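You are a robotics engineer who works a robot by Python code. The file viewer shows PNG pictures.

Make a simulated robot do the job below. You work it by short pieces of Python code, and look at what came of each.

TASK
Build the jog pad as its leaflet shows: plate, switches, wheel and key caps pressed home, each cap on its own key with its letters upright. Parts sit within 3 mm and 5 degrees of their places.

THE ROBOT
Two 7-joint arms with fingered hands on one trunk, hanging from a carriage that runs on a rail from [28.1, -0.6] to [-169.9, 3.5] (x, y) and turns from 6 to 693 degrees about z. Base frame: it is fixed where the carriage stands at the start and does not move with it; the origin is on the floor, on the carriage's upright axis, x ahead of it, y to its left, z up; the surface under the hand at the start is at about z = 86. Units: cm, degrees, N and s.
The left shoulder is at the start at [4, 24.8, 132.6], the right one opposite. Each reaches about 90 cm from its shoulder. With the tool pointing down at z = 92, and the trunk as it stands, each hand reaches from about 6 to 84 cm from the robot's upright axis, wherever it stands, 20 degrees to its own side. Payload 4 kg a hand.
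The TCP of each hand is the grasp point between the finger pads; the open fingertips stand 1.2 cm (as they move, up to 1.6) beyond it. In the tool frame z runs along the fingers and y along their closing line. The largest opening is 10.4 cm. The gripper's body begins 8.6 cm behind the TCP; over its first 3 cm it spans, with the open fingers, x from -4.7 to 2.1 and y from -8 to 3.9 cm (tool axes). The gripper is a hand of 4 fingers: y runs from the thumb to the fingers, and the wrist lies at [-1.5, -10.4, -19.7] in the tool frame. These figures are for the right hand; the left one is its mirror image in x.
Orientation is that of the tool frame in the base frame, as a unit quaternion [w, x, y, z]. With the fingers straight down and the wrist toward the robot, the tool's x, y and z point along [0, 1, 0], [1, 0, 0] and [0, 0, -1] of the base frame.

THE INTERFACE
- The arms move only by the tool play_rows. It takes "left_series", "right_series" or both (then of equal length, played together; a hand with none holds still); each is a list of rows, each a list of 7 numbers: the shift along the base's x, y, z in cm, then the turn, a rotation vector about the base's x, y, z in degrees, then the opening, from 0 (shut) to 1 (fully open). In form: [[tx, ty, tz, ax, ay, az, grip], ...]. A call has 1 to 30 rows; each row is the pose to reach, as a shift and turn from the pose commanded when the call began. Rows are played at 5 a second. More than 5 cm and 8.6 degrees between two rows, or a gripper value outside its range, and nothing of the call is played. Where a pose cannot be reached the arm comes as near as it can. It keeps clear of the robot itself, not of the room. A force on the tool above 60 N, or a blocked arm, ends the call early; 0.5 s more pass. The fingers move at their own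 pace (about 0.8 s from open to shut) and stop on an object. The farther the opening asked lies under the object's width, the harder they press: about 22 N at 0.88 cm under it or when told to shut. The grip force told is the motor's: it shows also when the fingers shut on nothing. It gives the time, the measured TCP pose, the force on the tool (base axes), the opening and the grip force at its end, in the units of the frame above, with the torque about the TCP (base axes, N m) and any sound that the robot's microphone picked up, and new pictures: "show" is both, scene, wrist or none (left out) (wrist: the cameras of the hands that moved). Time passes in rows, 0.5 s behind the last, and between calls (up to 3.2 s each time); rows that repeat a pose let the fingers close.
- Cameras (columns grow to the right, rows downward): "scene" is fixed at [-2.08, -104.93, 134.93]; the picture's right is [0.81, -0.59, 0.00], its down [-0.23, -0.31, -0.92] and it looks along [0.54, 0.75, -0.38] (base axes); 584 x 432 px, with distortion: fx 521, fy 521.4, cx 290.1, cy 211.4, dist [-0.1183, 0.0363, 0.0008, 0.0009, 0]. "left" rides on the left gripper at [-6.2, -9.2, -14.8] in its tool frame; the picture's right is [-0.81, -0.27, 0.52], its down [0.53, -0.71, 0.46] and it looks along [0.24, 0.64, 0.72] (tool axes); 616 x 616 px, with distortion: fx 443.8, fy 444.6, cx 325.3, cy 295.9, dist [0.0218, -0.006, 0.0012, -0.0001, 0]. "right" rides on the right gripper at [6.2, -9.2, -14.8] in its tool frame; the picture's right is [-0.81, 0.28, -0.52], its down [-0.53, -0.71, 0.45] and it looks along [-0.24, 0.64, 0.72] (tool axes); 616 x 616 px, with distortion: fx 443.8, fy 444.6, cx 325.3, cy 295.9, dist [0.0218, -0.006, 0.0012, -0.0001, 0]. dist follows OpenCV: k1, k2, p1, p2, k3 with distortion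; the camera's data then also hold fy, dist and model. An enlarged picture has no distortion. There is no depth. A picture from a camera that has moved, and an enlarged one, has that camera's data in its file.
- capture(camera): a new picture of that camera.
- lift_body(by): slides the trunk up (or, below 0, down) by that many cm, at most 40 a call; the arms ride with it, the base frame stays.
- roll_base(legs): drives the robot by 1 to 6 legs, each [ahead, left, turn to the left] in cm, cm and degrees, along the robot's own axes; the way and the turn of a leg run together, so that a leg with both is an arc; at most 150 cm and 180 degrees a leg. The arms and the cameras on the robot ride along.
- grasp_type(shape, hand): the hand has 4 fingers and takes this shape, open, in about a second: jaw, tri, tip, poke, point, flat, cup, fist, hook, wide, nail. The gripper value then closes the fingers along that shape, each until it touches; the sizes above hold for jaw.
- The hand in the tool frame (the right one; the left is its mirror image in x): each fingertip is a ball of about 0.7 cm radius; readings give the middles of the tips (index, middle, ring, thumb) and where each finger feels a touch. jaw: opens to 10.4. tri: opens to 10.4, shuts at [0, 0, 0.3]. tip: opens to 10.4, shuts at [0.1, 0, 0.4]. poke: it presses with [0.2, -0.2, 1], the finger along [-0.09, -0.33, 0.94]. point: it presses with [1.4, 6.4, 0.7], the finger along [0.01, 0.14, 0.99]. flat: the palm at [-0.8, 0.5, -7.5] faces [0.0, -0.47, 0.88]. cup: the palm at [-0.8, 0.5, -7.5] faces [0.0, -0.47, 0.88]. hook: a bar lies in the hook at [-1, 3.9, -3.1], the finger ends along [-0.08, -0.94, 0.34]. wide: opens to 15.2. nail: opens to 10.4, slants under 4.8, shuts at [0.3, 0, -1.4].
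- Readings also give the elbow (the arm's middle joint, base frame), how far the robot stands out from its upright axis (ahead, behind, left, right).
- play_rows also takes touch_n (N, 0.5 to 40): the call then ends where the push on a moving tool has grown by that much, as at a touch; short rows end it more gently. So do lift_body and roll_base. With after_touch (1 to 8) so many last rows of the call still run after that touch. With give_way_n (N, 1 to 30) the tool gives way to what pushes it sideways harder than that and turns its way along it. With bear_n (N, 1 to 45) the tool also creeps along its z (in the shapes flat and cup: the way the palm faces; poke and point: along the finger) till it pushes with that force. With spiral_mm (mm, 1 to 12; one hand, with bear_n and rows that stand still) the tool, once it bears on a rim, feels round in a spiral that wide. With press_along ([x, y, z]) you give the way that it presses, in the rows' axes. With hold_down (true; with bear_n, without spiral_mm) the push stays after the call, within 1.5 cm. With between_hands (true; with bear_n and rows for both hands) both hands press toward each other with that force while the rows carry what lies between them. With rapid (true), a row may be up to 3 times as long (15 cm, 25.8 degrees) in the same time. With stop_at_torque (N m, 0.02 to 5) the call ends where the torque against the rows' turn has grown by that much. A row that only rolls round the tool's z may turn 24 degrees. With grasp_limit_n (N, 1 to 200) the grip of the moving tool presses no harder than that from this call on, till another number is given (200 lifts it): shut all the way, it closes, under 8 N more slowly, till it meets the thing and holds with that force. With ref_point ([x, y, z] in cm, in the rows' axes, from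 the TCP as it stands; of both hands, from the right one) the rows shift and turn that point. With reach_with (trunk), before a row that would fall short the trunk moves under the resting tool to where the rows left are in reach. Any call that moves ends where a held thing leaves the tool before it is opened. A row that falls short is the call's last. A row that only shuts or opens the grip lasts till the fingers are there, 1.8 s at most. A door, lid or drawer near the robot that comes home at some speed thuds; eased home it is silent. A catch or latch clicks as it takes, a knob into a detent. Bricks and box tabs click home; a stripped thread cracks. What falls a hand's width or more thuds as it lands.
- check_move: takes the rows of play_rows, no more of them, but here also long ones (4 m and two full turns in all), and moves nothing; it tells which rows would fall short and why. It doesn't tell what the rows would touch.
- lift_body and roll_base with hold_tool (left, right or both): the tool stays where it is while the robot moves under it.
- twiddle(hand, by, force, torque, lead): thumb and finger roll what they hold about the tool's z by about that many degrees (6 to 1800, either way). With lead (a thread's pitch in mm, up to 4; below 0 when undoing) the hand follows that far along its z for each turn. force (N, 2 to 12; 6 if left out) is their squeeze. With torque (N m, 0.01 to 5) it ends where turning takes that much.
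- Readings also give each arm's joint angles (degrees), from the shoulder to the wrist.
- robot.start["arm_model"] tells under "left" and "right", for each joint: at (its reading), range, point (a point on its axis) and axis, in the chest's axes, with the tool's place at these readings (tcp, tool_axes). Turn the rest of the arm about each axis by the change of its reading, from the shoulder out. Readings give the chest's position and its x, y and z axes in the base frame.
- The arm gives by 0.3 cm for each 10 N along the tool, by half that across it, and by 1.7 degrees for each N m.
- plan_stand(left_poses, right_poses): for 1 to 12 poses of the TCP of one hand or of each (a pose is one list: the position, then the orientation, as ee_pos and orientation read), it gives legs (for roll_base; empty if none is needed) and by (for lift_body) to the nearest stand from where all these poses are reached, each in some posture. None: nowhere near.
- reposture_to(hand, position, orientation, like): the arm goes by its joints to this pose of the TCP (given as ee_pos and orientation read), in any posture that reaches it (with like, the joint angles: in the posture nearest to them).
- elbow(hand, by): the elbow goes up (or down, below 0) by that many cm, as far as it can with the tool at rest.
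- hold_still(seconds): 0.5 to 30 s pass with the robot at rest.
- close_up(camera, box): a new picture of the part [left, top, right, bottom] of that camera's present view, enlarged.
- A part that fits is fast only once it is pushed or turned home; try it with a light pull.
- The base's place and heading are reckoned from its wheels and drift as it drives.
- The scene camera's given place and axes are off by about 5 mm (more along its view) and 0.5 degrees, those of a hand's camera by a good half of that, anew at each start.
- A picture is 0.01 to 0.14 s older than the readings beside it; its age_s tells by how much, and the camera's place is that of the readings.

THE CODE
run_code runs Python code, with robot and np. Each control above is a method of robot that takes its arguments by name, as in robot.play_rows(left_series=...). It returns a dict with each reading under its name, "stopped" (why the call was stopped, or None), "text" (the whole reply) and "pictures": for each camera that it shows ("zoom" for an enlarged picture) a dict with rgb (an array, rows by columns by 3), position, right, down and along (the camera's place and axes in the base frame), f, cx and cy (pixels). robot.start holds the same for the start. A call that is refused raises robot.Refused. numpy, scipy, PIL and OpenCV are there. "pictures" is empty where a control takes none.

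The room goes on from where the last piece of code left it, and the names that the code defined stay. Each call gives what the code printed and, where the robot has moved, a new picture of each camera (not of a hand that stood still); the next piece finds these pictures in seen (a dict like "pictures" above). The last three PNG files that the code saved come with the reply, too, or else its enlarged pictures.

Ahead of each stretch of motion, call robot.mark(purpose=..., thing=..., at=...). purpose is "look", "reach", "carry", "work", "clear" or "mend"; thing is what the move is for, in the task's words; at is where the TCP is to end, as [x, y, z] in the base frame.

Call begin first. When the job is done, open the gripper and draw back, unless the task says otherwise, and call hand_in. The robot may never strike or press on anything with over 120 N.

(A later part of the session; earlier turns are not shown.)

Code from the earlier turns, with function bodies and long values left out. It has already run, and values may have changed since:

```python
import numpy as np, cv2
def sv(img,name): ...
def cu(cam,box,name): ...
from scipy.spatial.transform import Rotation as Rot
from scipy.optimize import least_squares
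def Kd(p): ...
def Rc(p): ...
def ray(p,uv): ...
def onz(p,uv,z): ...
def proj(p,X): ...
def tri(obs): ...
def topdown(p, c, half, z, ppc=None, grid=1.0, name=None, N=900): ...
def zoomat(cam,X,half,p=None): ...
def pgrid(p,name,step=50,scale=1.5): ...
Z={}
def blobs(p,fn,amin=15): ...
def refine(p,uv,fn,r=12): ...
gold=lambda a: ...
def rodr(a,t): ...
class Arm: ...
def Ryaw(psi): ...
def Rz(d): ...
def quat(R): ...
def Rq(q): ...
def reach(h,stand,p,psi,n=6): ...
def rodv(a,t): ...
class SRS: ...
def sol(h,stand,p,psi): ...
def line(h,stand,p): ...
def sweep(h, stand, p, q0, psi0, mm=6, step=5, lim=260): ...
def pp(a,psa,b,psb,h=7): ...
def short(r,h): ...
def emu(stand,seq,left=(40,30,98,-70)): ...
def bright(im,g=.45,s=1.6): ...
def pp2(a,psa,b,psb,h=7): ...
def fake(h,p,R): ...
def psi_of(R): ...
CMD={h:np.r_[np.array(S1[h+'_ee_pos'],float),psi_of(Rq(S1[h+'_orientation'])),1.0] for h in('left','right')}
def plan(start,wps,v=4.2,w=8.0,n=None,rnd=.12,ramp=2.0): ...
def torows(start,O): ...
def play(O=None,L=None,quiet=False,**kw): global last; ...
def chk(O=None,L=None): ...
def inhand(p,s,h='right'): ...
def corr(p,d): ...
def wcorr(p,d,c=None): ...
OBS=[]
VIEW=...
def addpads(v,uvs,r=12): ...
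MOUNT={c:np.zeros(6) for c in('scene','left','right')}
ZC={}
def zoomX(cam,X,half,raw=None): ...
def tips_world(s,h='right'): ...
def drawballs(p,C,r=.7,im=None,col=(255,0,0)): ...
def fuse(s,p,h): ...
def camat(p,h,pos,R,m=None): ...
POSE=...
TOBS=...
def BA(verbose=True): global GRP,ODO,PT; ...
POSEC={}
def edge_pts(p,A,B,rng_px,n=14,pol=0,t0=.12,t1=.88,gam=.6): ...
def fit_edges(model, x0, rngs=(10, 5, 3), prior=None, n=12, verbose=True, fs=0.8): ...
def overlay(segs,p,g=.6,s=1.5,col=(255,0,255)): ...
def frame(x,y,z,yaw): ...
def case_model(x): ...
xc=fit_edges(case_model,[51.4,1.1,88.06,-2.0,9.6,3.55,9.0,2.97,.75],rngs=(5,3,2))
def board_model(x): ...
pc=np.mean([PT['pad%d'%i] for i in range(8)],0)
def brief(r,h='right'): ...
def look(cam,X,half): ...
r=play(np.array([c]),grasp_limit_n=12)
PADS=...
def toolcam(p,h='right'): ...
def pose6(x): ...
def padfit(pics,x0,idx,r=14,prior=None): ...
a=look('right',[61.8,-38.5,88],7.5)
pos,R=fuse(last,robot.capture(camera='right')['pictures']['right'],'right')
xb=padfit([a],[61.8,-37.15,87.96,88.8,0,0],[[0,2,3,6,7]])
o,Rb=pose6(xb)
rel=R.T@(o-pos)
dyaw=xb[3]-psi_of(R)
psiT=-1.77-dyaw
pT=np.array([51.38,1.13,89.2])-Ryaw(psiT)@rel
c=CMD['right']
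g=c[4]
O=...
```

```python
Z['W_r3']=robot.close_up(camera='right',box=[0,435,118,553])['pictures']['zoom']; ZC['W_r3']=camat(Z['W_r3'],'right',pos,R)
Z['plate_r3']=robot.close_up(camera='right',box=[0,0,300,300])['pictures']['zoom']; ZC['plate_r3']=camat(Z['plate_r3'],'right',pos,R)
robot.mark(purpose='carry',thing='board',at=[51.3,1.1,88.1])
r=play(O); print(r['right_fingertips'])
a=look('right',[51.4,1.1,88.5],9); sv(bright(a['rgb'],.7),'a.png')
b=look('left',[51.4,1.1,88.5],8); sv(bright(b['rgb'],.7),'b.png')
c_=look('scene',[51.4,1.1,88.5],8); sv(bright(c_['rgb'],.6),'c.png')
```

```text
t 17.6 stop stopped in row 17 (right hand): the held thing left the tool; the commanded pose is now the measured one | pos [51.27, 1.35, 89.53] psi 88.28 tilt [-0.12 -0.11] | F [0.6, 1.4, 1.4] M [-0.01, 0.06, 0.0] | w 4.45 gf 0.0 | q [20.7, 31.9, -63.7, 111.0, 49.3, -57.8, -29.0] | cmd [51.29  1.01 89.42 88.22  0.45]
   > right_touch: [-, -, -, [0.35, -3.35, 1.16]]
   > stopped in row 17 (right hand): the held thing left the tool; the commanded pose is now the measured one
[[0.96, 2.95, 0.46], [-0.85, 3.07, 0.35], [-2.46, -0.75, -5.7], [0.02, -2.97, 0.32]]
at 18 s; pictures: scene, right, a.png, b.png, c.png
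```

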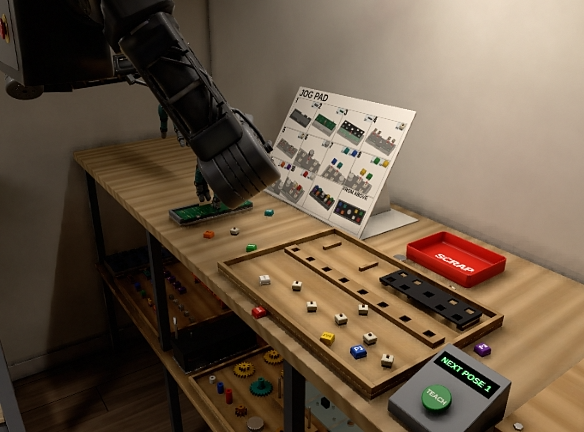

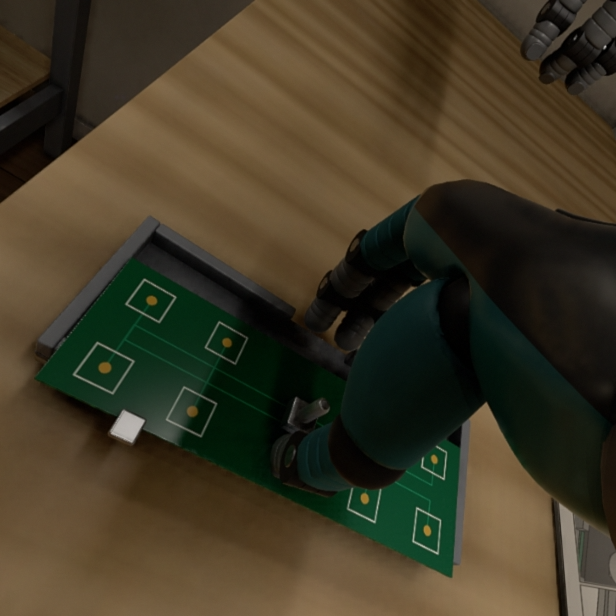

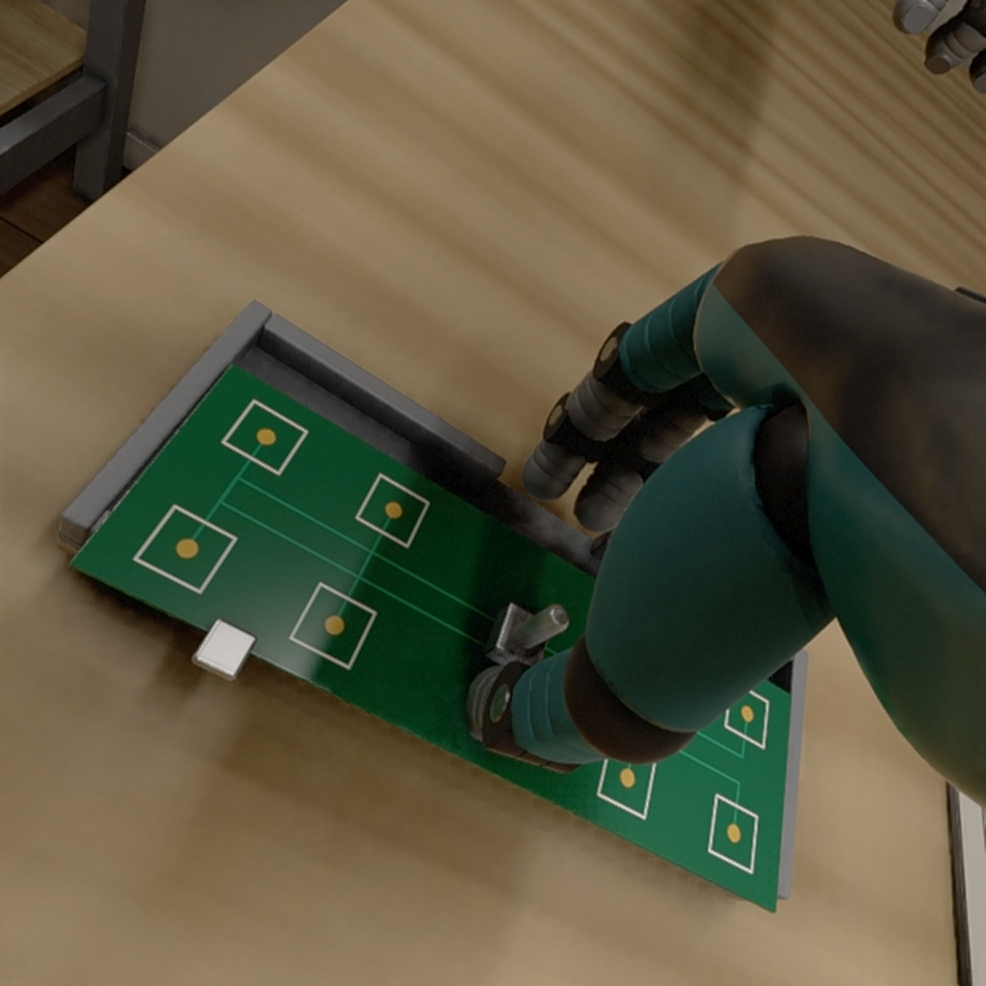

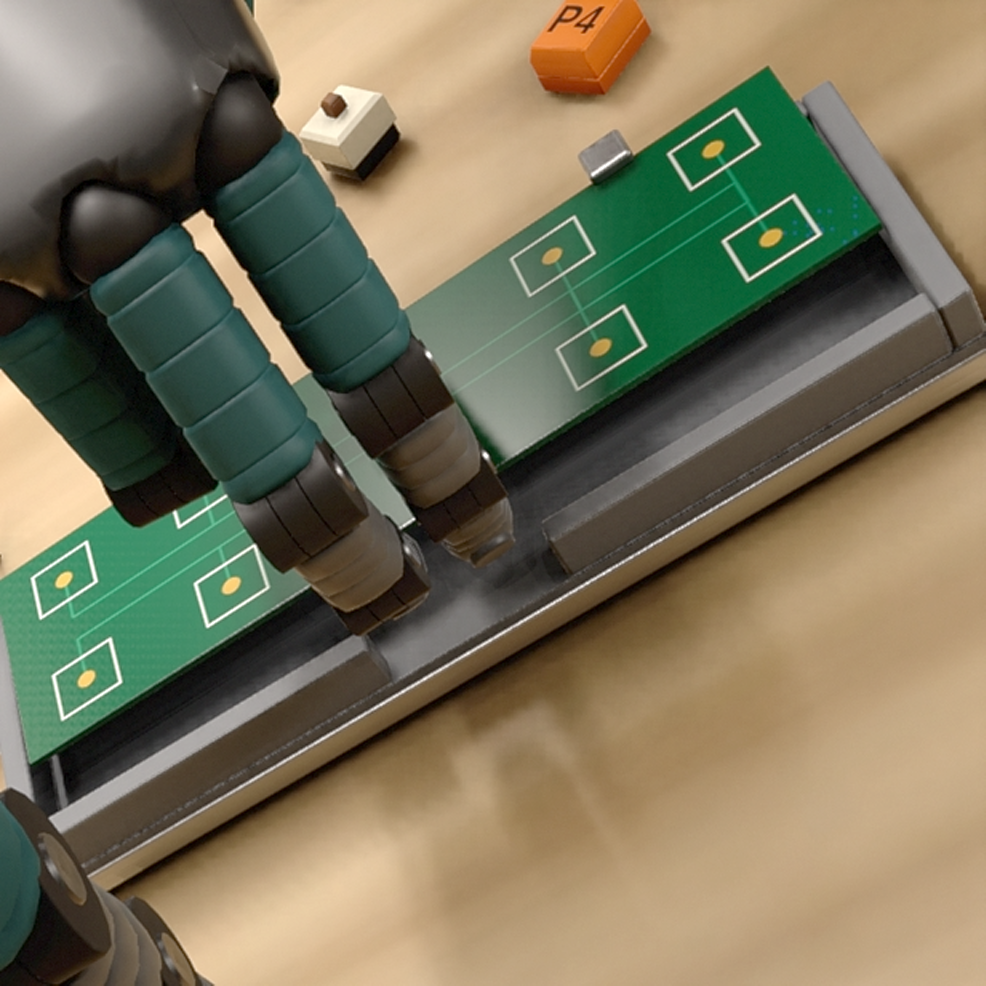

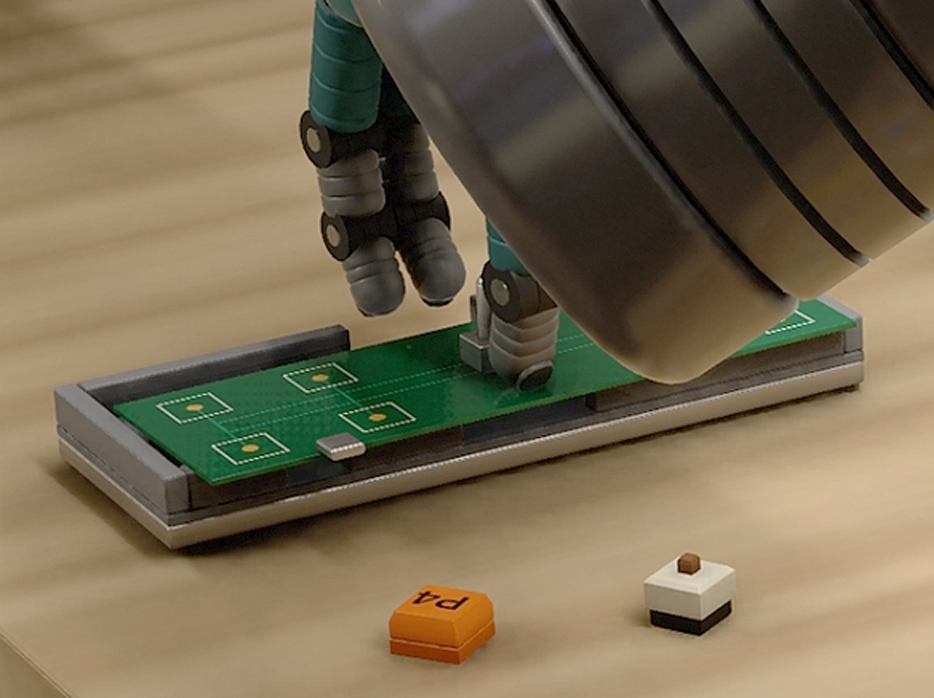

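```python
raw=robot.capture(camera='right')['pictures']['right']; pos,R=fuse(last,raw,'right'); print(pos,psi_of(R),np.degrees(R[:2,2]))
CMD['right'][:4]=[*pos,psi_of(R)]
def padfit_uv(obs,x0):
    ob=[(p,i,refine(p,np.array(uv)/1.6,gold,11)) for p,i,uv in obs]
    def res(y):
        o,R=pose6(y); return np.concatenate([proj(p,o+R@PADS[i])-q for p,i,q in ob])
    s=least_squares(res,x0); print(s.x,'rms %.2f'%np.sqrt(np.mean(s.fun**2))); return s.x
xr=padfit_uv([(a,0,(734,832)),(a,1,(627,777)),(a,2,(334,625)),(a,3,(187,548)),(a,4,(747,714)),(a,6,(393,510)),(a,7,(265,437))],[51.4,0,88.2,-2,0,0])
xl=padfit_uv([(b,0,(64,580)),(b,2,(552,256)),(b,3,(713,149)),(b,4,(86,679)),(b,5,(231,585)),(b,6,(600,347)),(b,7,(770,237))],[51.4,0,88.2,-2,0,0])
Fc=frame(*xc[:4]); 
for x in (xr,xl):
    o,Rb=pose6(x); print([ (Rz(-xc[3])@(o+Rb@np.array([sx*8.97,sy*2.88,0])-xc[:3])).round(2).tolist() for sx in(1,-1) for sy in(1,-1)])
def rect(p,F,L,W,z=0):
    c=[F(L,W,z),F(L,-W,z),F(-L,-W,z),F(-L,W,z)]; return [(p,c[i],c[(i+1)%4]) for i in range(4)]
for p,nm in((a,'a'),(b,'b'),(c_,'c')): sv(overlay(rect(p,Fc,9.6,3.51)+rect(p,Fc,9.065,2.977),p),nm+'.png')
```

```text
[51.338  1.231 89.531] 88.35925730173936 [-0.121 -0.162]
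[51.36  -0.04  88.421 -1.093  0.192 -0.151] rms 0.07
[51.401 -0.442 88.331 -0.593  0.059  0.023] rms 0.04
[[8.95, 1.81, 0.26], [9.02, -3.95, 0.28], [-8.98, 1.6, 0.32], [-8.92, -4.16, 0.34]]
[[8.98, 1.49, 0.2], [9.1, -4.27, 0.2], [-8.96, 1.12, 0.22], [-8.84, -4.64, 0.22]]
at 18 s; pictures: a.png, b.png, c.png
```

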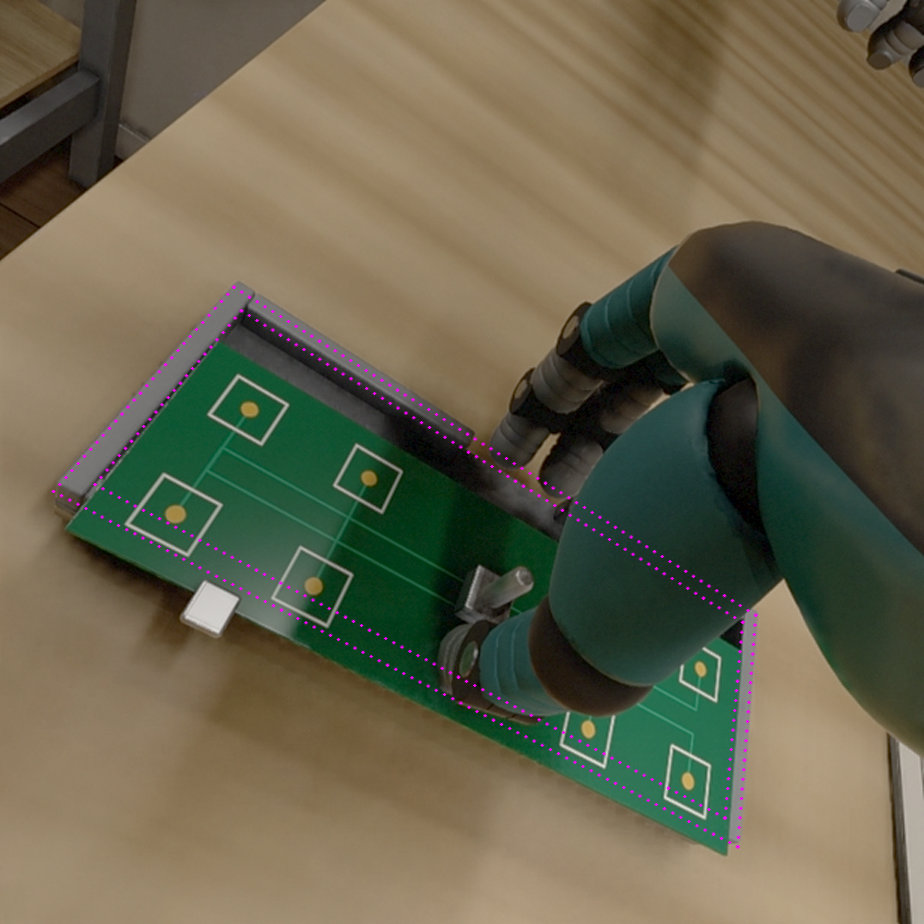

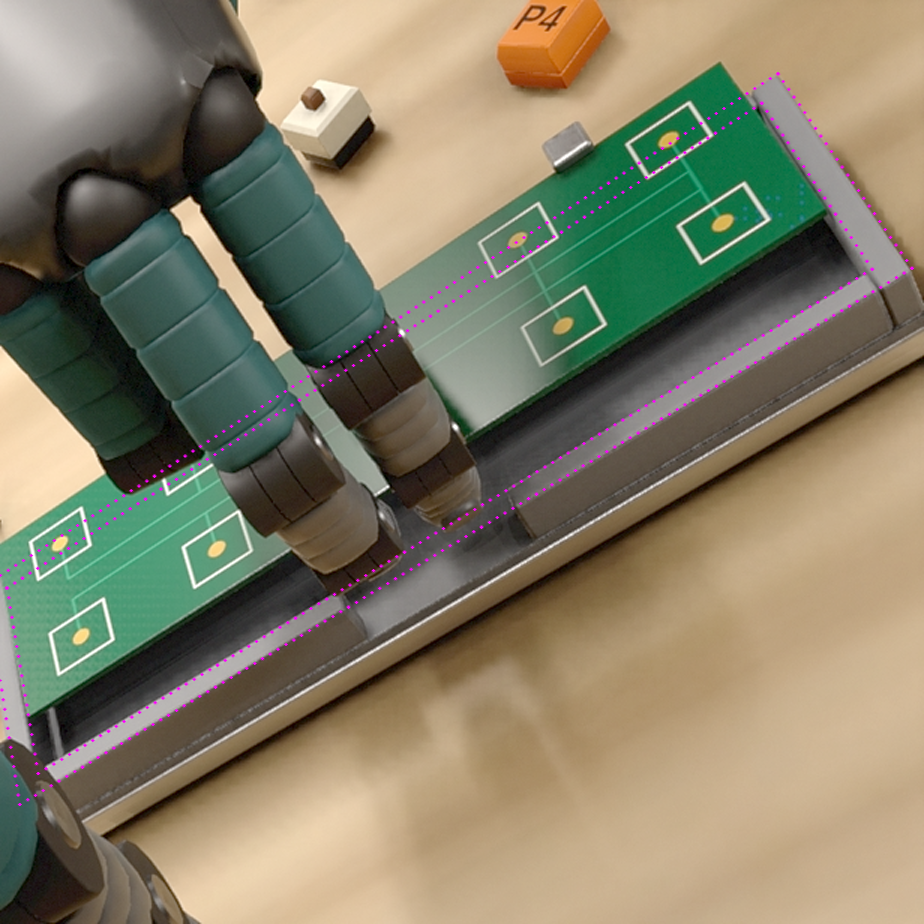

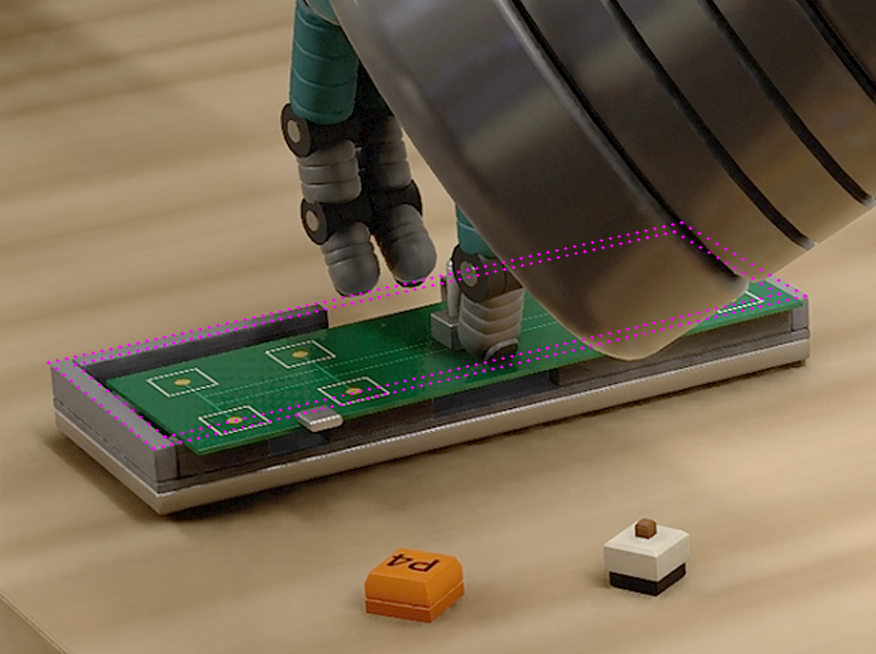

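```python
def rawz(cam,X,half): 
    raw=robot.capture(camera=cam)['pictures'][cam]
    if cam=='scene': return zoomat(cam,X,half,corr(raw,MOUNT[cam]))
    pose=POSEC['l2'] if cam=='left' else fuse(last,raw,'right')
    return zoomat(cam,X,half,camat(raw,cam,*pose))
Z['b_r4']=rawz('right',[51.4,1.1,88.5],9); Z['b_l4']=rawz('left',[51.4,1.1,88.5],8); Z['b_s4']=rawz('scene',[51.4,1.1,88.5],8)
POSE['r4']=(pos,R); VIEW.update({'b_r4':('right','r4'),'b_l4':('left','l2'),'b_s4':('scene','s')})
for v,lst in {'b_r4':[(0,(734,832)),(1,(627,777)),(2,(334,625)),(3,(187,548)),(4,(747,714)),(6,(393,510)),(7,(265,437))],
  'b_l4':[(0,(64,580)),(2,(552,256)),(3,(713,149)),(4,(86,679)),(5,(231,585)),(6,(600,347)),(7,(770,237))],
  'b_s4':[(2,(377,417)),(3,(249,448)),(6,(319,378)),(7,(194,407))]}.items():
    for i,uv in lst:
        if i not in(1,5): OBS.append((v,'q%d'%i,refine(Z[v],np.array(uv)/1.6,gold,10),.4))
FT4=np.array(last['right_fingertips'])
TOBS+=[('b_s4','r4',FT4[0],(378/1.6,289/1.6),2.5),('b_s4','r4',FT4[1],(439/1.6,277/1.6),2.5)]
BA()
sv(bright(drawballs(ZC['b_s4'],POSEC['r4'][0]+FT4@POSEC['r4'][1].T),.6),'a.png')
```

```text
rms 0.574768417422815 max 4.6410111487194285 tips [ 0.8  1.  -2.4  0.1  0.7 -1.1 -1.4 -0.2 -0.3 -0.  -0.  -1.7 -0.1 -0.7 -0.4  1.1 -0.3 -0.7]
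scene [ 0.128  0.237  0.145 -0.389 -0.148 -0.093] sd [0.267 0.275 0.239 0.14  0.131 0.143]
left [-0.045 -0.082 -0.458 -0.128 -0.171  0.105] sd [0.132 0.111 0.121 0.117 0.152 0.126]
right [ 0.186 -0.013 -0.46  -0.025  0.049 -0.123] sd [0.068 0.065 0.06  0.138 0.129 0.095]
odo [-0.01  -0.037  0.046]
l0 [-0.005  0.021  0.02  -0.002 -0.008  0.019]
l1 [ 0.007 -0.009  0.004 -0.006 -0.004  0.003]
l2 [-0.018  0.011 -0.005  0.01   0.01  -0.027]
r0 [ 0.004 -0.025  0.011 -0.029 -0.009 -0.006]
r1 [-0.036  0.054 -0.016  0.047  0.023 -0.015]
r2 [ 0.012  0.03   0.031  0.006  0.018 -0.004]
r4 [ 0.034 -0.084 -0.041  0.011  0.     0.016]
S0 [ 49.906 -12.587  87.749] [0.068 0.082 0.087]
cFL [61.081  4.401 88.108] [0.093 0.099 0.13 ]
cFR [60.827 -2.662 88.152] [0.068 0.075 0.093]
cNL [42.048  5.048 88.187] [0.081 0.094 0.102]
cNR [41.599 -2.108 88.054] [0.074 0.093 0.102]
pad0 [ 63.669 -29.781  87.969] [0.05  0.052 0.063]
pad1 [ 63.595 -33.17   87.976] [0.053 0.055 0.064]
pad2 [ 63.432 -41.151  87.972] [0.061 0.062 0.067]
pad3 [ 63.359 -44.54   87.971] [0.065 0.065 0.069]
pad4 [ 60.486 -29.714  87.974] [0.049 0.052 0.061]
pad5 [ 60.413 -33.109  87.975] [0.052 0.053 0.062]
pad6 [ 60.251 -41.086  87.972] [0.059 0.06  0.066]
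pad7 [ 60.178 -44.475  87.976] [0.063 0.064 0.068]
q0 [58.746 -2.059 88.369] [0.05  0.059 0.074]
q2 [47.367 -1.936 88.373] [0.053 0.062 0.073]
q3 [43.973 -1.889 88.379] [0.056 0.066 0.076]
q4 [58.777  1.126 88.376] [0.052 0.058 0.076]
q6 [47.399  1.241 88.373] [0.054 0.062 0.075]
q7 [44.002  1.277 88.376] [0.058 0.066 0.078]
shaft [ 61.926 -37.164  90.271] [0.062 0.065 0.071]
at 18 s; pictures: a.png
```

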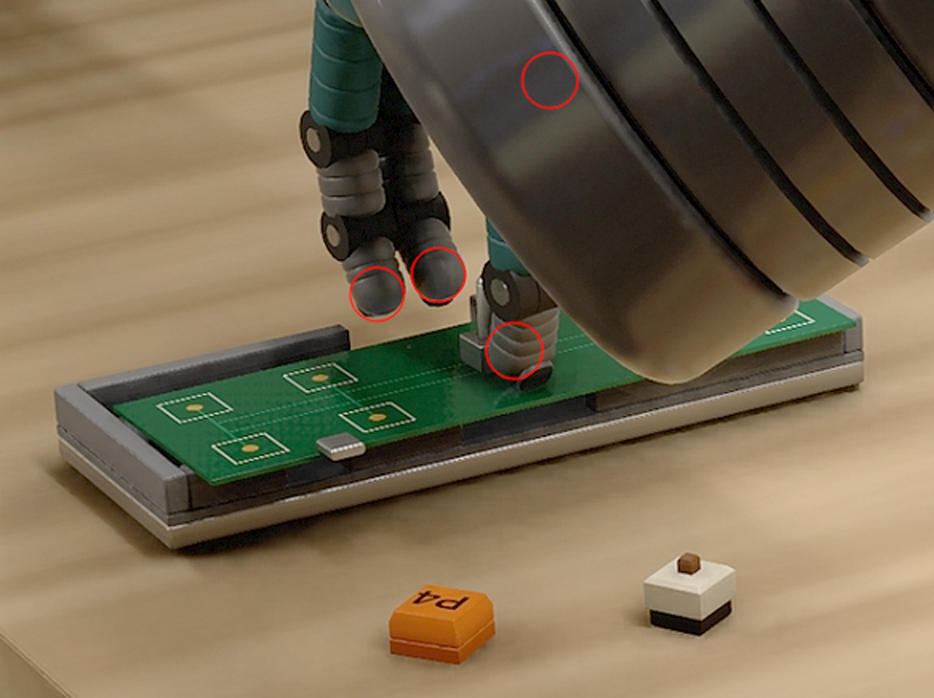

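```python
xc=fit_edges(case_model,[51.36,1.18,88.17,-1.8,9.6,3.51,9.06,2.98,1.0],rngs=(4,2))
Fc=frame(*xc[:4])
qc=np.mean([PT['q%d'%i] for i in(0,3,4,7)],0); qy=np.degrees(np.arctan2(*(PT['q0']+PT['q4']-PT['q3']-PT['q7'])[1::-1])); print(qc,qy)
Z['e1']=rawz('left',Fc(-8.5,0,0),3.5); Z['e2']=rawz('right',Fc(-8.5,0,0),3.5); Z['e3']=rawz('right',Fc(8.5,0,0),3.5)
ims=[topdown(camat(Z['e1'],'left',*POSEC['l2']),(42.5,1.3),4,88.25,N=500),topdown(camat(Z['e2'],'right',*POSEC['r4']),(42.5,1.3),4,88.25,N=500),topdown(camat(Z['e3'],'right',*POSEC['r4']),(60,1),4,88.25,N=500)]
sv(bright(np.hstack(ims),.6,1),'a.png')
```

```text
fit [51.379  1.19  88.179 -1.889  9.616  3.513  9.043  2.98   0.986] med|r| 0.35 inl 0.96 n 524
[51.375 -0.386 88.375] -0.6222033610269131
at 18 s; pictures: a.png
```

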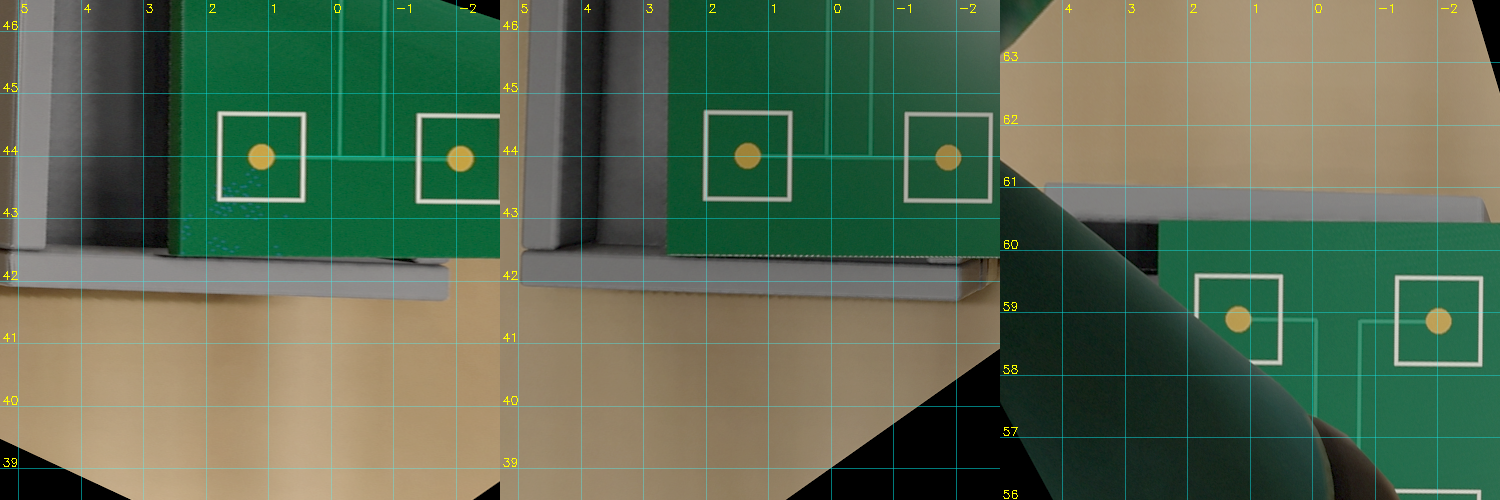

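```python
CMD['right'][:4]=[*POSEC['r4'][0],psi_of(POSEC['r4'][1])]; print(CMD['right'])
robot.mark(purpose='mend',thing='board',at=[51.37,-0.39,88.5])
O=np.array([[51.37,1.1,89.85,88.5,.45],[51.37,0.35,89.95,89.0,.56],[51.37,-0.39,89.85,89.38,.63]])
r=play(O)
def boardpose(x0,li=(0,2,3,4,6,7),ri=(0,2,3,6,7)):
    # board by the resting left camera, and in the hand by the right camera
    b=look('left',[51.4,1.1,88.3],8); xl=padfit([b],x0,[li],r=11)
    raw=robot.capture(camera='right')['pictures']['right']; pos,R=fuse(last,raw,'right')
    a=look('right',[51.4,1.1,88.3],9); xr=padfit([a],xl,[ri],r=14)
    o,Rb=pose6(xr); ol,Rl=pose6(xl); Rt=Rl@Rb.T@R; pt=ol-Rl@Rb.T@(o-pos)
    print('board in case',Rz(-xc[3])@(ol-xc[:3]),'yaw',xl[3]-xc[3],'| board in tool',R.T@(o-pos),'| tcp by board',pt,psi_of(Rt),np.degrees(Rt[:2,2]))
    return xl,pt,Rt,a,b
xl,pt,Rt,a,b=boardpose([*qc,qy,0,0]); sv(bright(b['rgb'],.7),'a.png')
```

```text
[51.372  1.148 89.491 88.375  0.45 ]
t 19.2 stop None | pos [51.51, -0.34, 89.85] psi 89.08 tilt [-0.12 -0.23] | F [-0.2, 0.2, 0.8] M [0.03, 0.03, -0.03] | w 6.48 gf 0.1 | q [20.8, 34.3, -63.1, 112.2, 51.6, -57.7, -30.8] | cmd [51.37 -0.39 89.85 89.38  0.63]
padfit [ 51.376  -0.372  88.081  -0.615   0.317 -12.905] n 6 rms 0.08
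padfit [ 51.429  -0.509  88.086  -0.554   0.483 -13.08 ] n 5 rms 0.07
board in case [ 0.048 -1.561 -0.098] yaw 1.2733689754238613 | board in tool [ 0.065 -0.11   1.684] | tcp by board [51.44  -0.26  89.765] 89.08223591467643 [ 0.053 -0.09 ]
at 19 s; pictures: scene, right, a.png
```

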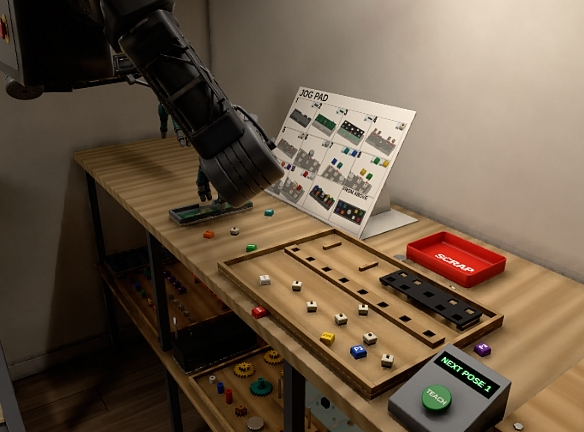

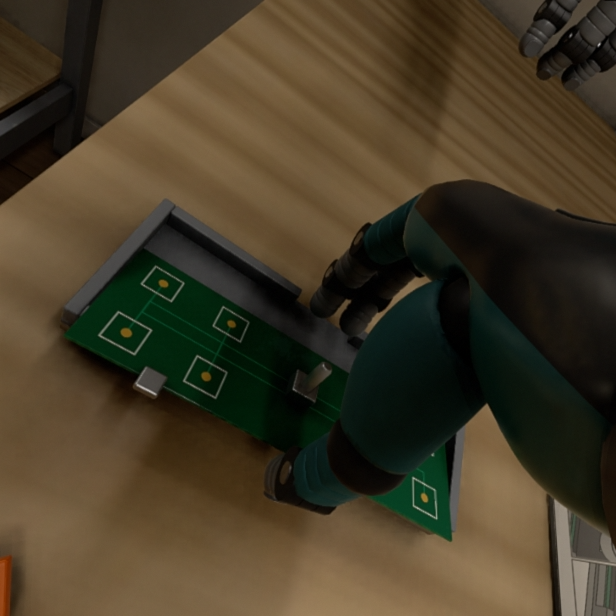

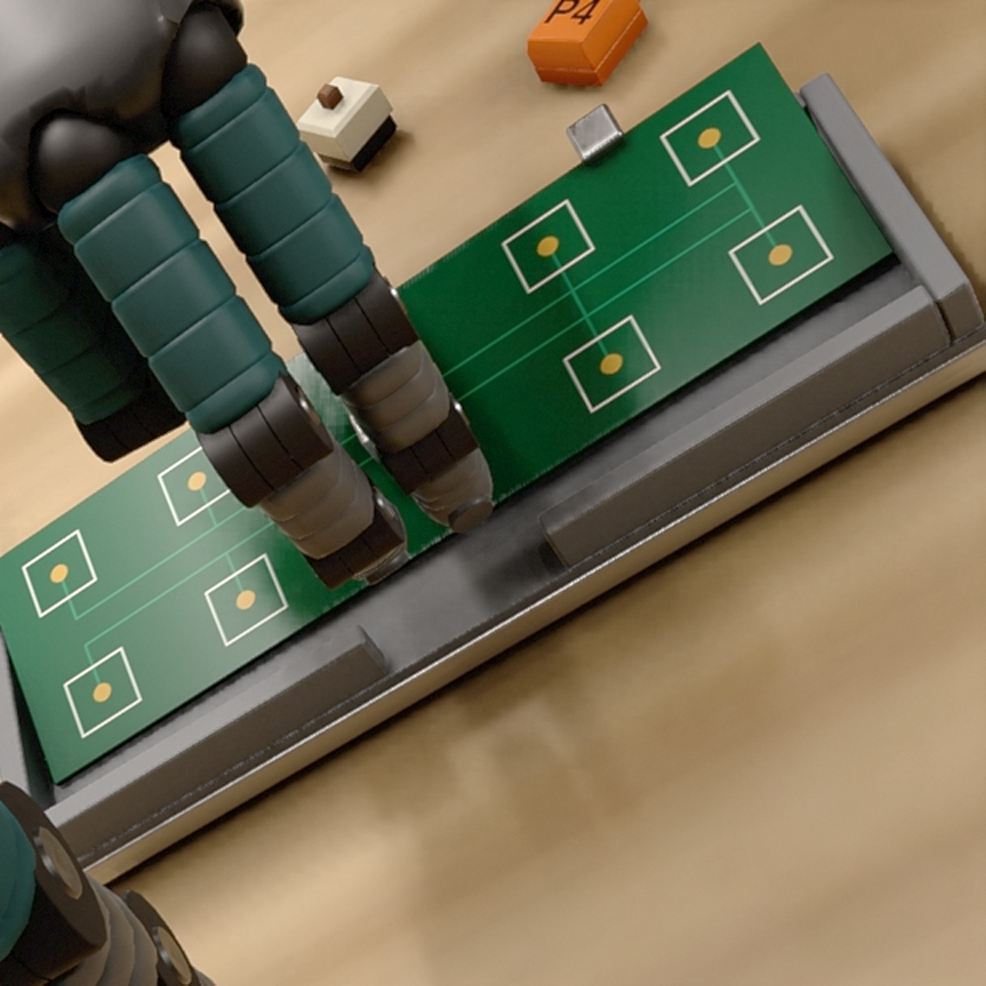

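```python
off=np.array([.07,.13,-.085])
def W(u,v,z): p=Fc(u,v,0); return np.array([p[0],p[1],z])-off
robot.mark(purpose='mend',thing='board',at=[float(v) for v in W(-.4,1.5,88.7)])
O=np.array([[*W(-.2,-.9,89.55),88.8,.75],[*W(-.4,-.4,89.1),88.4,.815],[*W(-.4,0.05,89.0),88.4,.815],[*W(-.4,.5,88.9),88.4,.815],[*W(-.4,.9,88.8),88.4,.815],[*W(-.4,1.2,88.72),88.4,.815],[*W(-.4,1.4,88.67),88.4,.815],[*W(-.4,1.55,88.65),88.4,.815]])
r=play(O,touch_n=5); print(r['right_fingertips'])
b=look('left',[51.4,1.1,88.3],8); sv(bright(b['rgb'],.7),'a.png')
```

```text
t 21.4 stop None | pos [50.92, 2.75, 88.53] psi 88.63 tilt [-0.12 -0.23] | F [-0.1, 0.6, -0.6] M [0.02, -0.02, 0.01] | w 8.59 gf 0.1 | q [20.5, 29.4, -64.9, 108.9, 47.5, -57.5, -28.6] | cmd [50.96  2.62 88.74 88.4   0.82]
[[0.91, 5.03, 0.44], [-0.82, 4.91, 0.38], [-2.46, -0.75, -5.7], [0.01, -5.06, 0.38]]
at 21 s; pictures: scene, right, a.png
```

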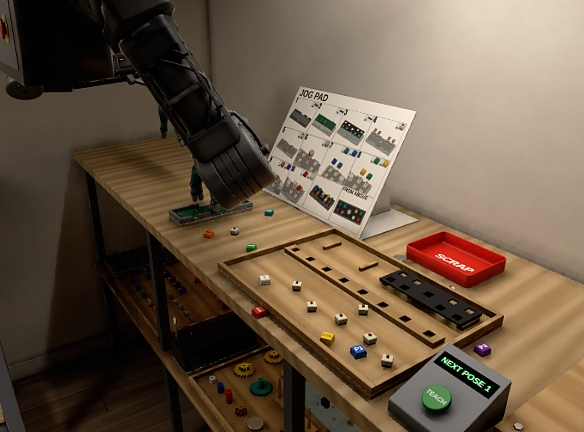

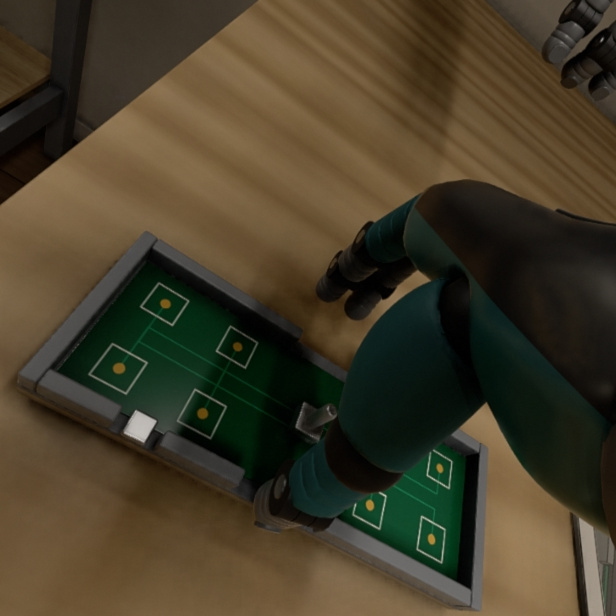

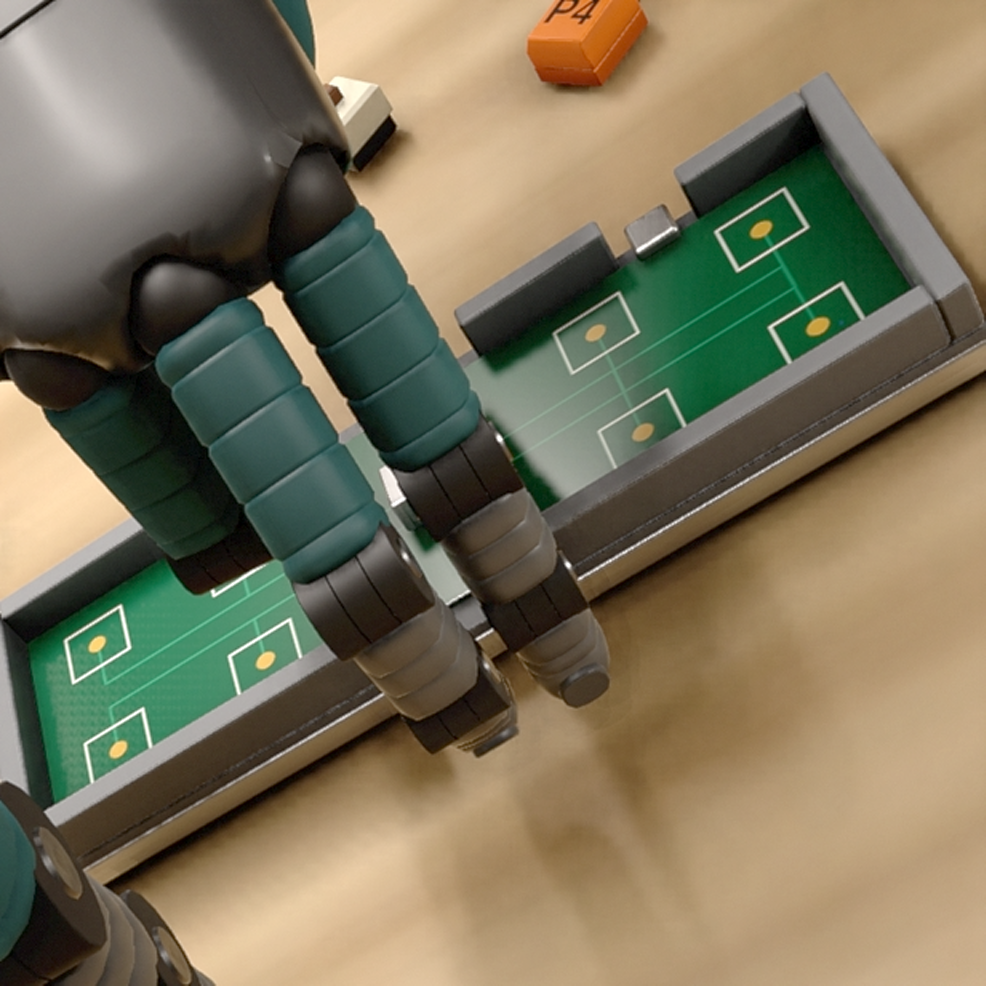

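```python
xl,pt,Rt,a,b=boardpose([51.38,1.19,87.37,-1.9,0,0],ri=(0,1,2,3,4,6,7))
XB=xl.copy()
raw=robot.capture(camera='right')['pictures']['right']; print('fused',fuse(last,raw,'right')[0],'cmd',CMD['right'])
ZC['plate_r1']=camat(Z['plate_r1'],'right',*POSEC['r1']); ZC['plate_s']=corr(Z['plate_s'],MOUNT['scene'])
ZC['plate_l']=look('left',[61.5,-57,88.3],7); ZC['plate_s2']=look('scene',[61.5,-57,88.3],7.5)
print(tri([(ZC['plate_r1'],(883/1.6,770/1.6)),(ZC['plate_s'],(545,313))]),tri([(ZC['plate_r1'],(110/1.6,721/1.6)),(ZC['plate_s'],(35,138))]))
sv(bright(ZC['plate_l']['rgb'],.6),'a.png'); sv(bright(ZC['plate_s2']['rgb'],.5),'b.png')
```

```text
padfit [51.43   1.154 87.387 -1.949 -0.077 -0.049] n 6 rms 0.07
padfit [51.383  1.139 87.364 -1.985  0.166 -0.236] n 7 rms 0.04
board in case [ 0.052 -0.035 -0.792] yaw -0.06035770531371121 | board in tool [-0.487 -1.519  1.217] | tcp by board [50.976  2.687 88.599] 88.65101671125502 [ 0.13  -0.155]
fused [50.935  2.676 88.574] cmd [50.96   2.622 88.735 88.4    0.815]
(array([ 64.192, -66.592,  88.4  ]), [0.007, 0.007]) (array([ 58.827, -48.362,  88.41 ]), [0.059, 0.059])
at 21 s; pictures: a.png, b.png
```

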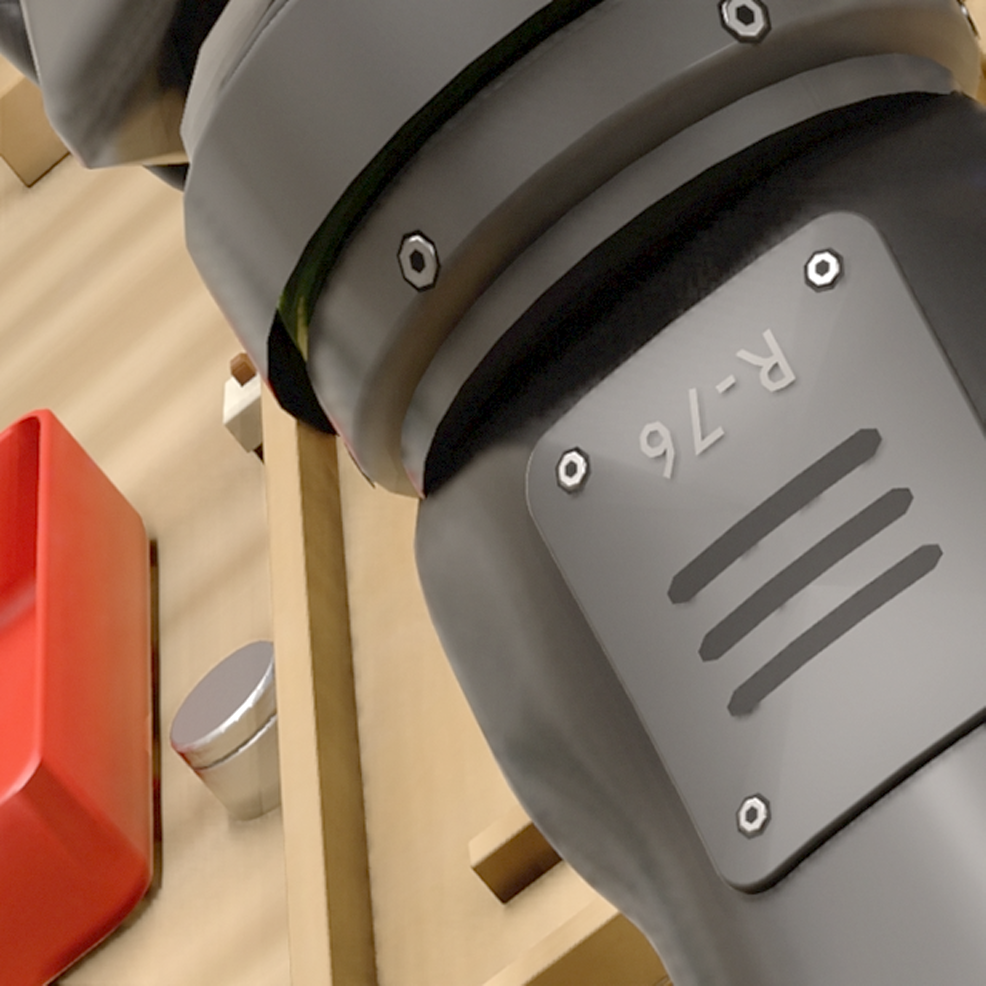

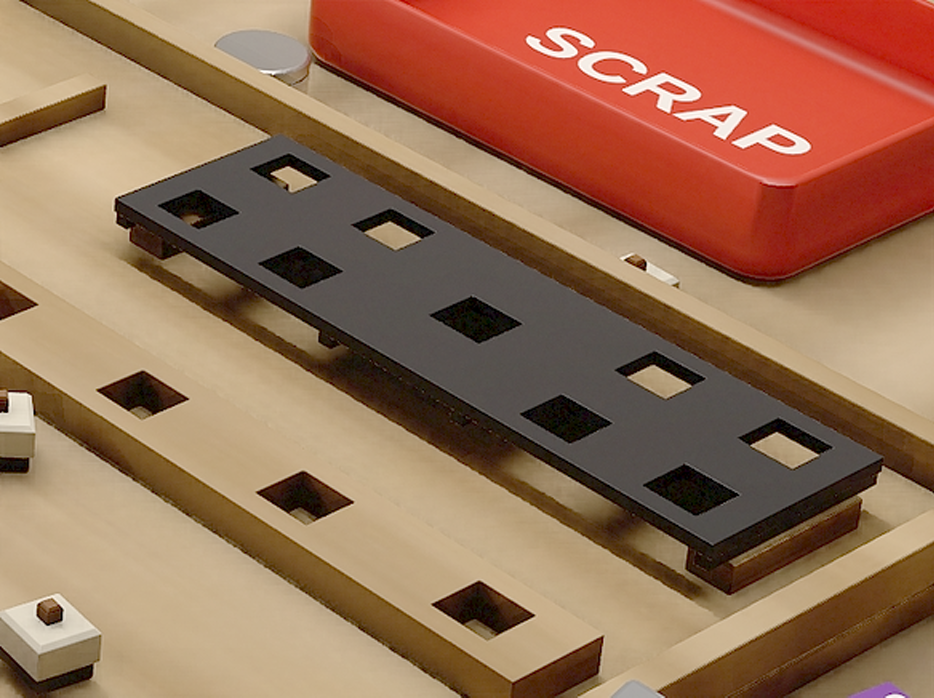

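```python
def sq(p,F,u,v,a,z=0,b=None):
    b=a if b is None else b
    c=[F(u+a,v+b,z),F(u+a,v-b,z),F(u-a,v-b,z),F(u-a,v+b,z)]; return [(p,c[i],c[(i+1)%4]) for i in range(4)]
def plate_model(x):
    F=frame(*x[:4]); L,Wd,hs,hc,th=x[4:9]; o=[]
    p=ZC['plate_s2']; o+=rect(p,F,L,Wd)+sq(p,F,0,0,hc)
    for k in PADS: o+=sq(p,F,k[0],k[1],hs)
    o+=[(p,F(L,Wd,-th),F(3,Wd,-th))]
    p=ZC['plate_r1']; o+=[(p,F(-L,Wd,0),F(-L,-Wd,0)),(p,F(-L,-Wd,0),F(2,-Wd,0)),(p,F(L,Wd,0),F(-3,Wd,0))]+sq(p,F,0,0,hc)
    for i in(2,3,5,6): o+=sq(p,F,PADS[i,0],PADS[i,1],hs)
    return o
xp=fit_edges(plate_model,[61.5,-57.48,88.4,88.8,8.97,2.88,.72,.72,.3],rngs=(6,3,2),n=8)
sv(overlay(plate_model(xp),ZC['plate_s2'],.5),'a.png'); sv(overlay(plate_model(xp),ZC['plate_r1'],.6),'b.png')
Fp=frame(*xp[:4])
print('wall in',onz(ZC['plate_r1'],[(510/1.6,480/1.6),(905/1.6,712/1.6)],88.17),'plate far edge',Fp(0,-xp[5],0))
sv(bright(ZC['plate_r3']['rgb'],.45),'c.png')
```

```text
fit [ 61.505 -57.5    88.527  88.832   8.982   2.901   0.718   0.757   0.355] med|r| 0.21 inl 0.98 n 505
wall in [[ 66.211 -55.604  88.17 ]
 [ 65.593 -67.152  88.17 ]] plate far edge [ 64.405 -57.559  88.527]
at 21 s; pictures: a.png, b.png, c.png
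```

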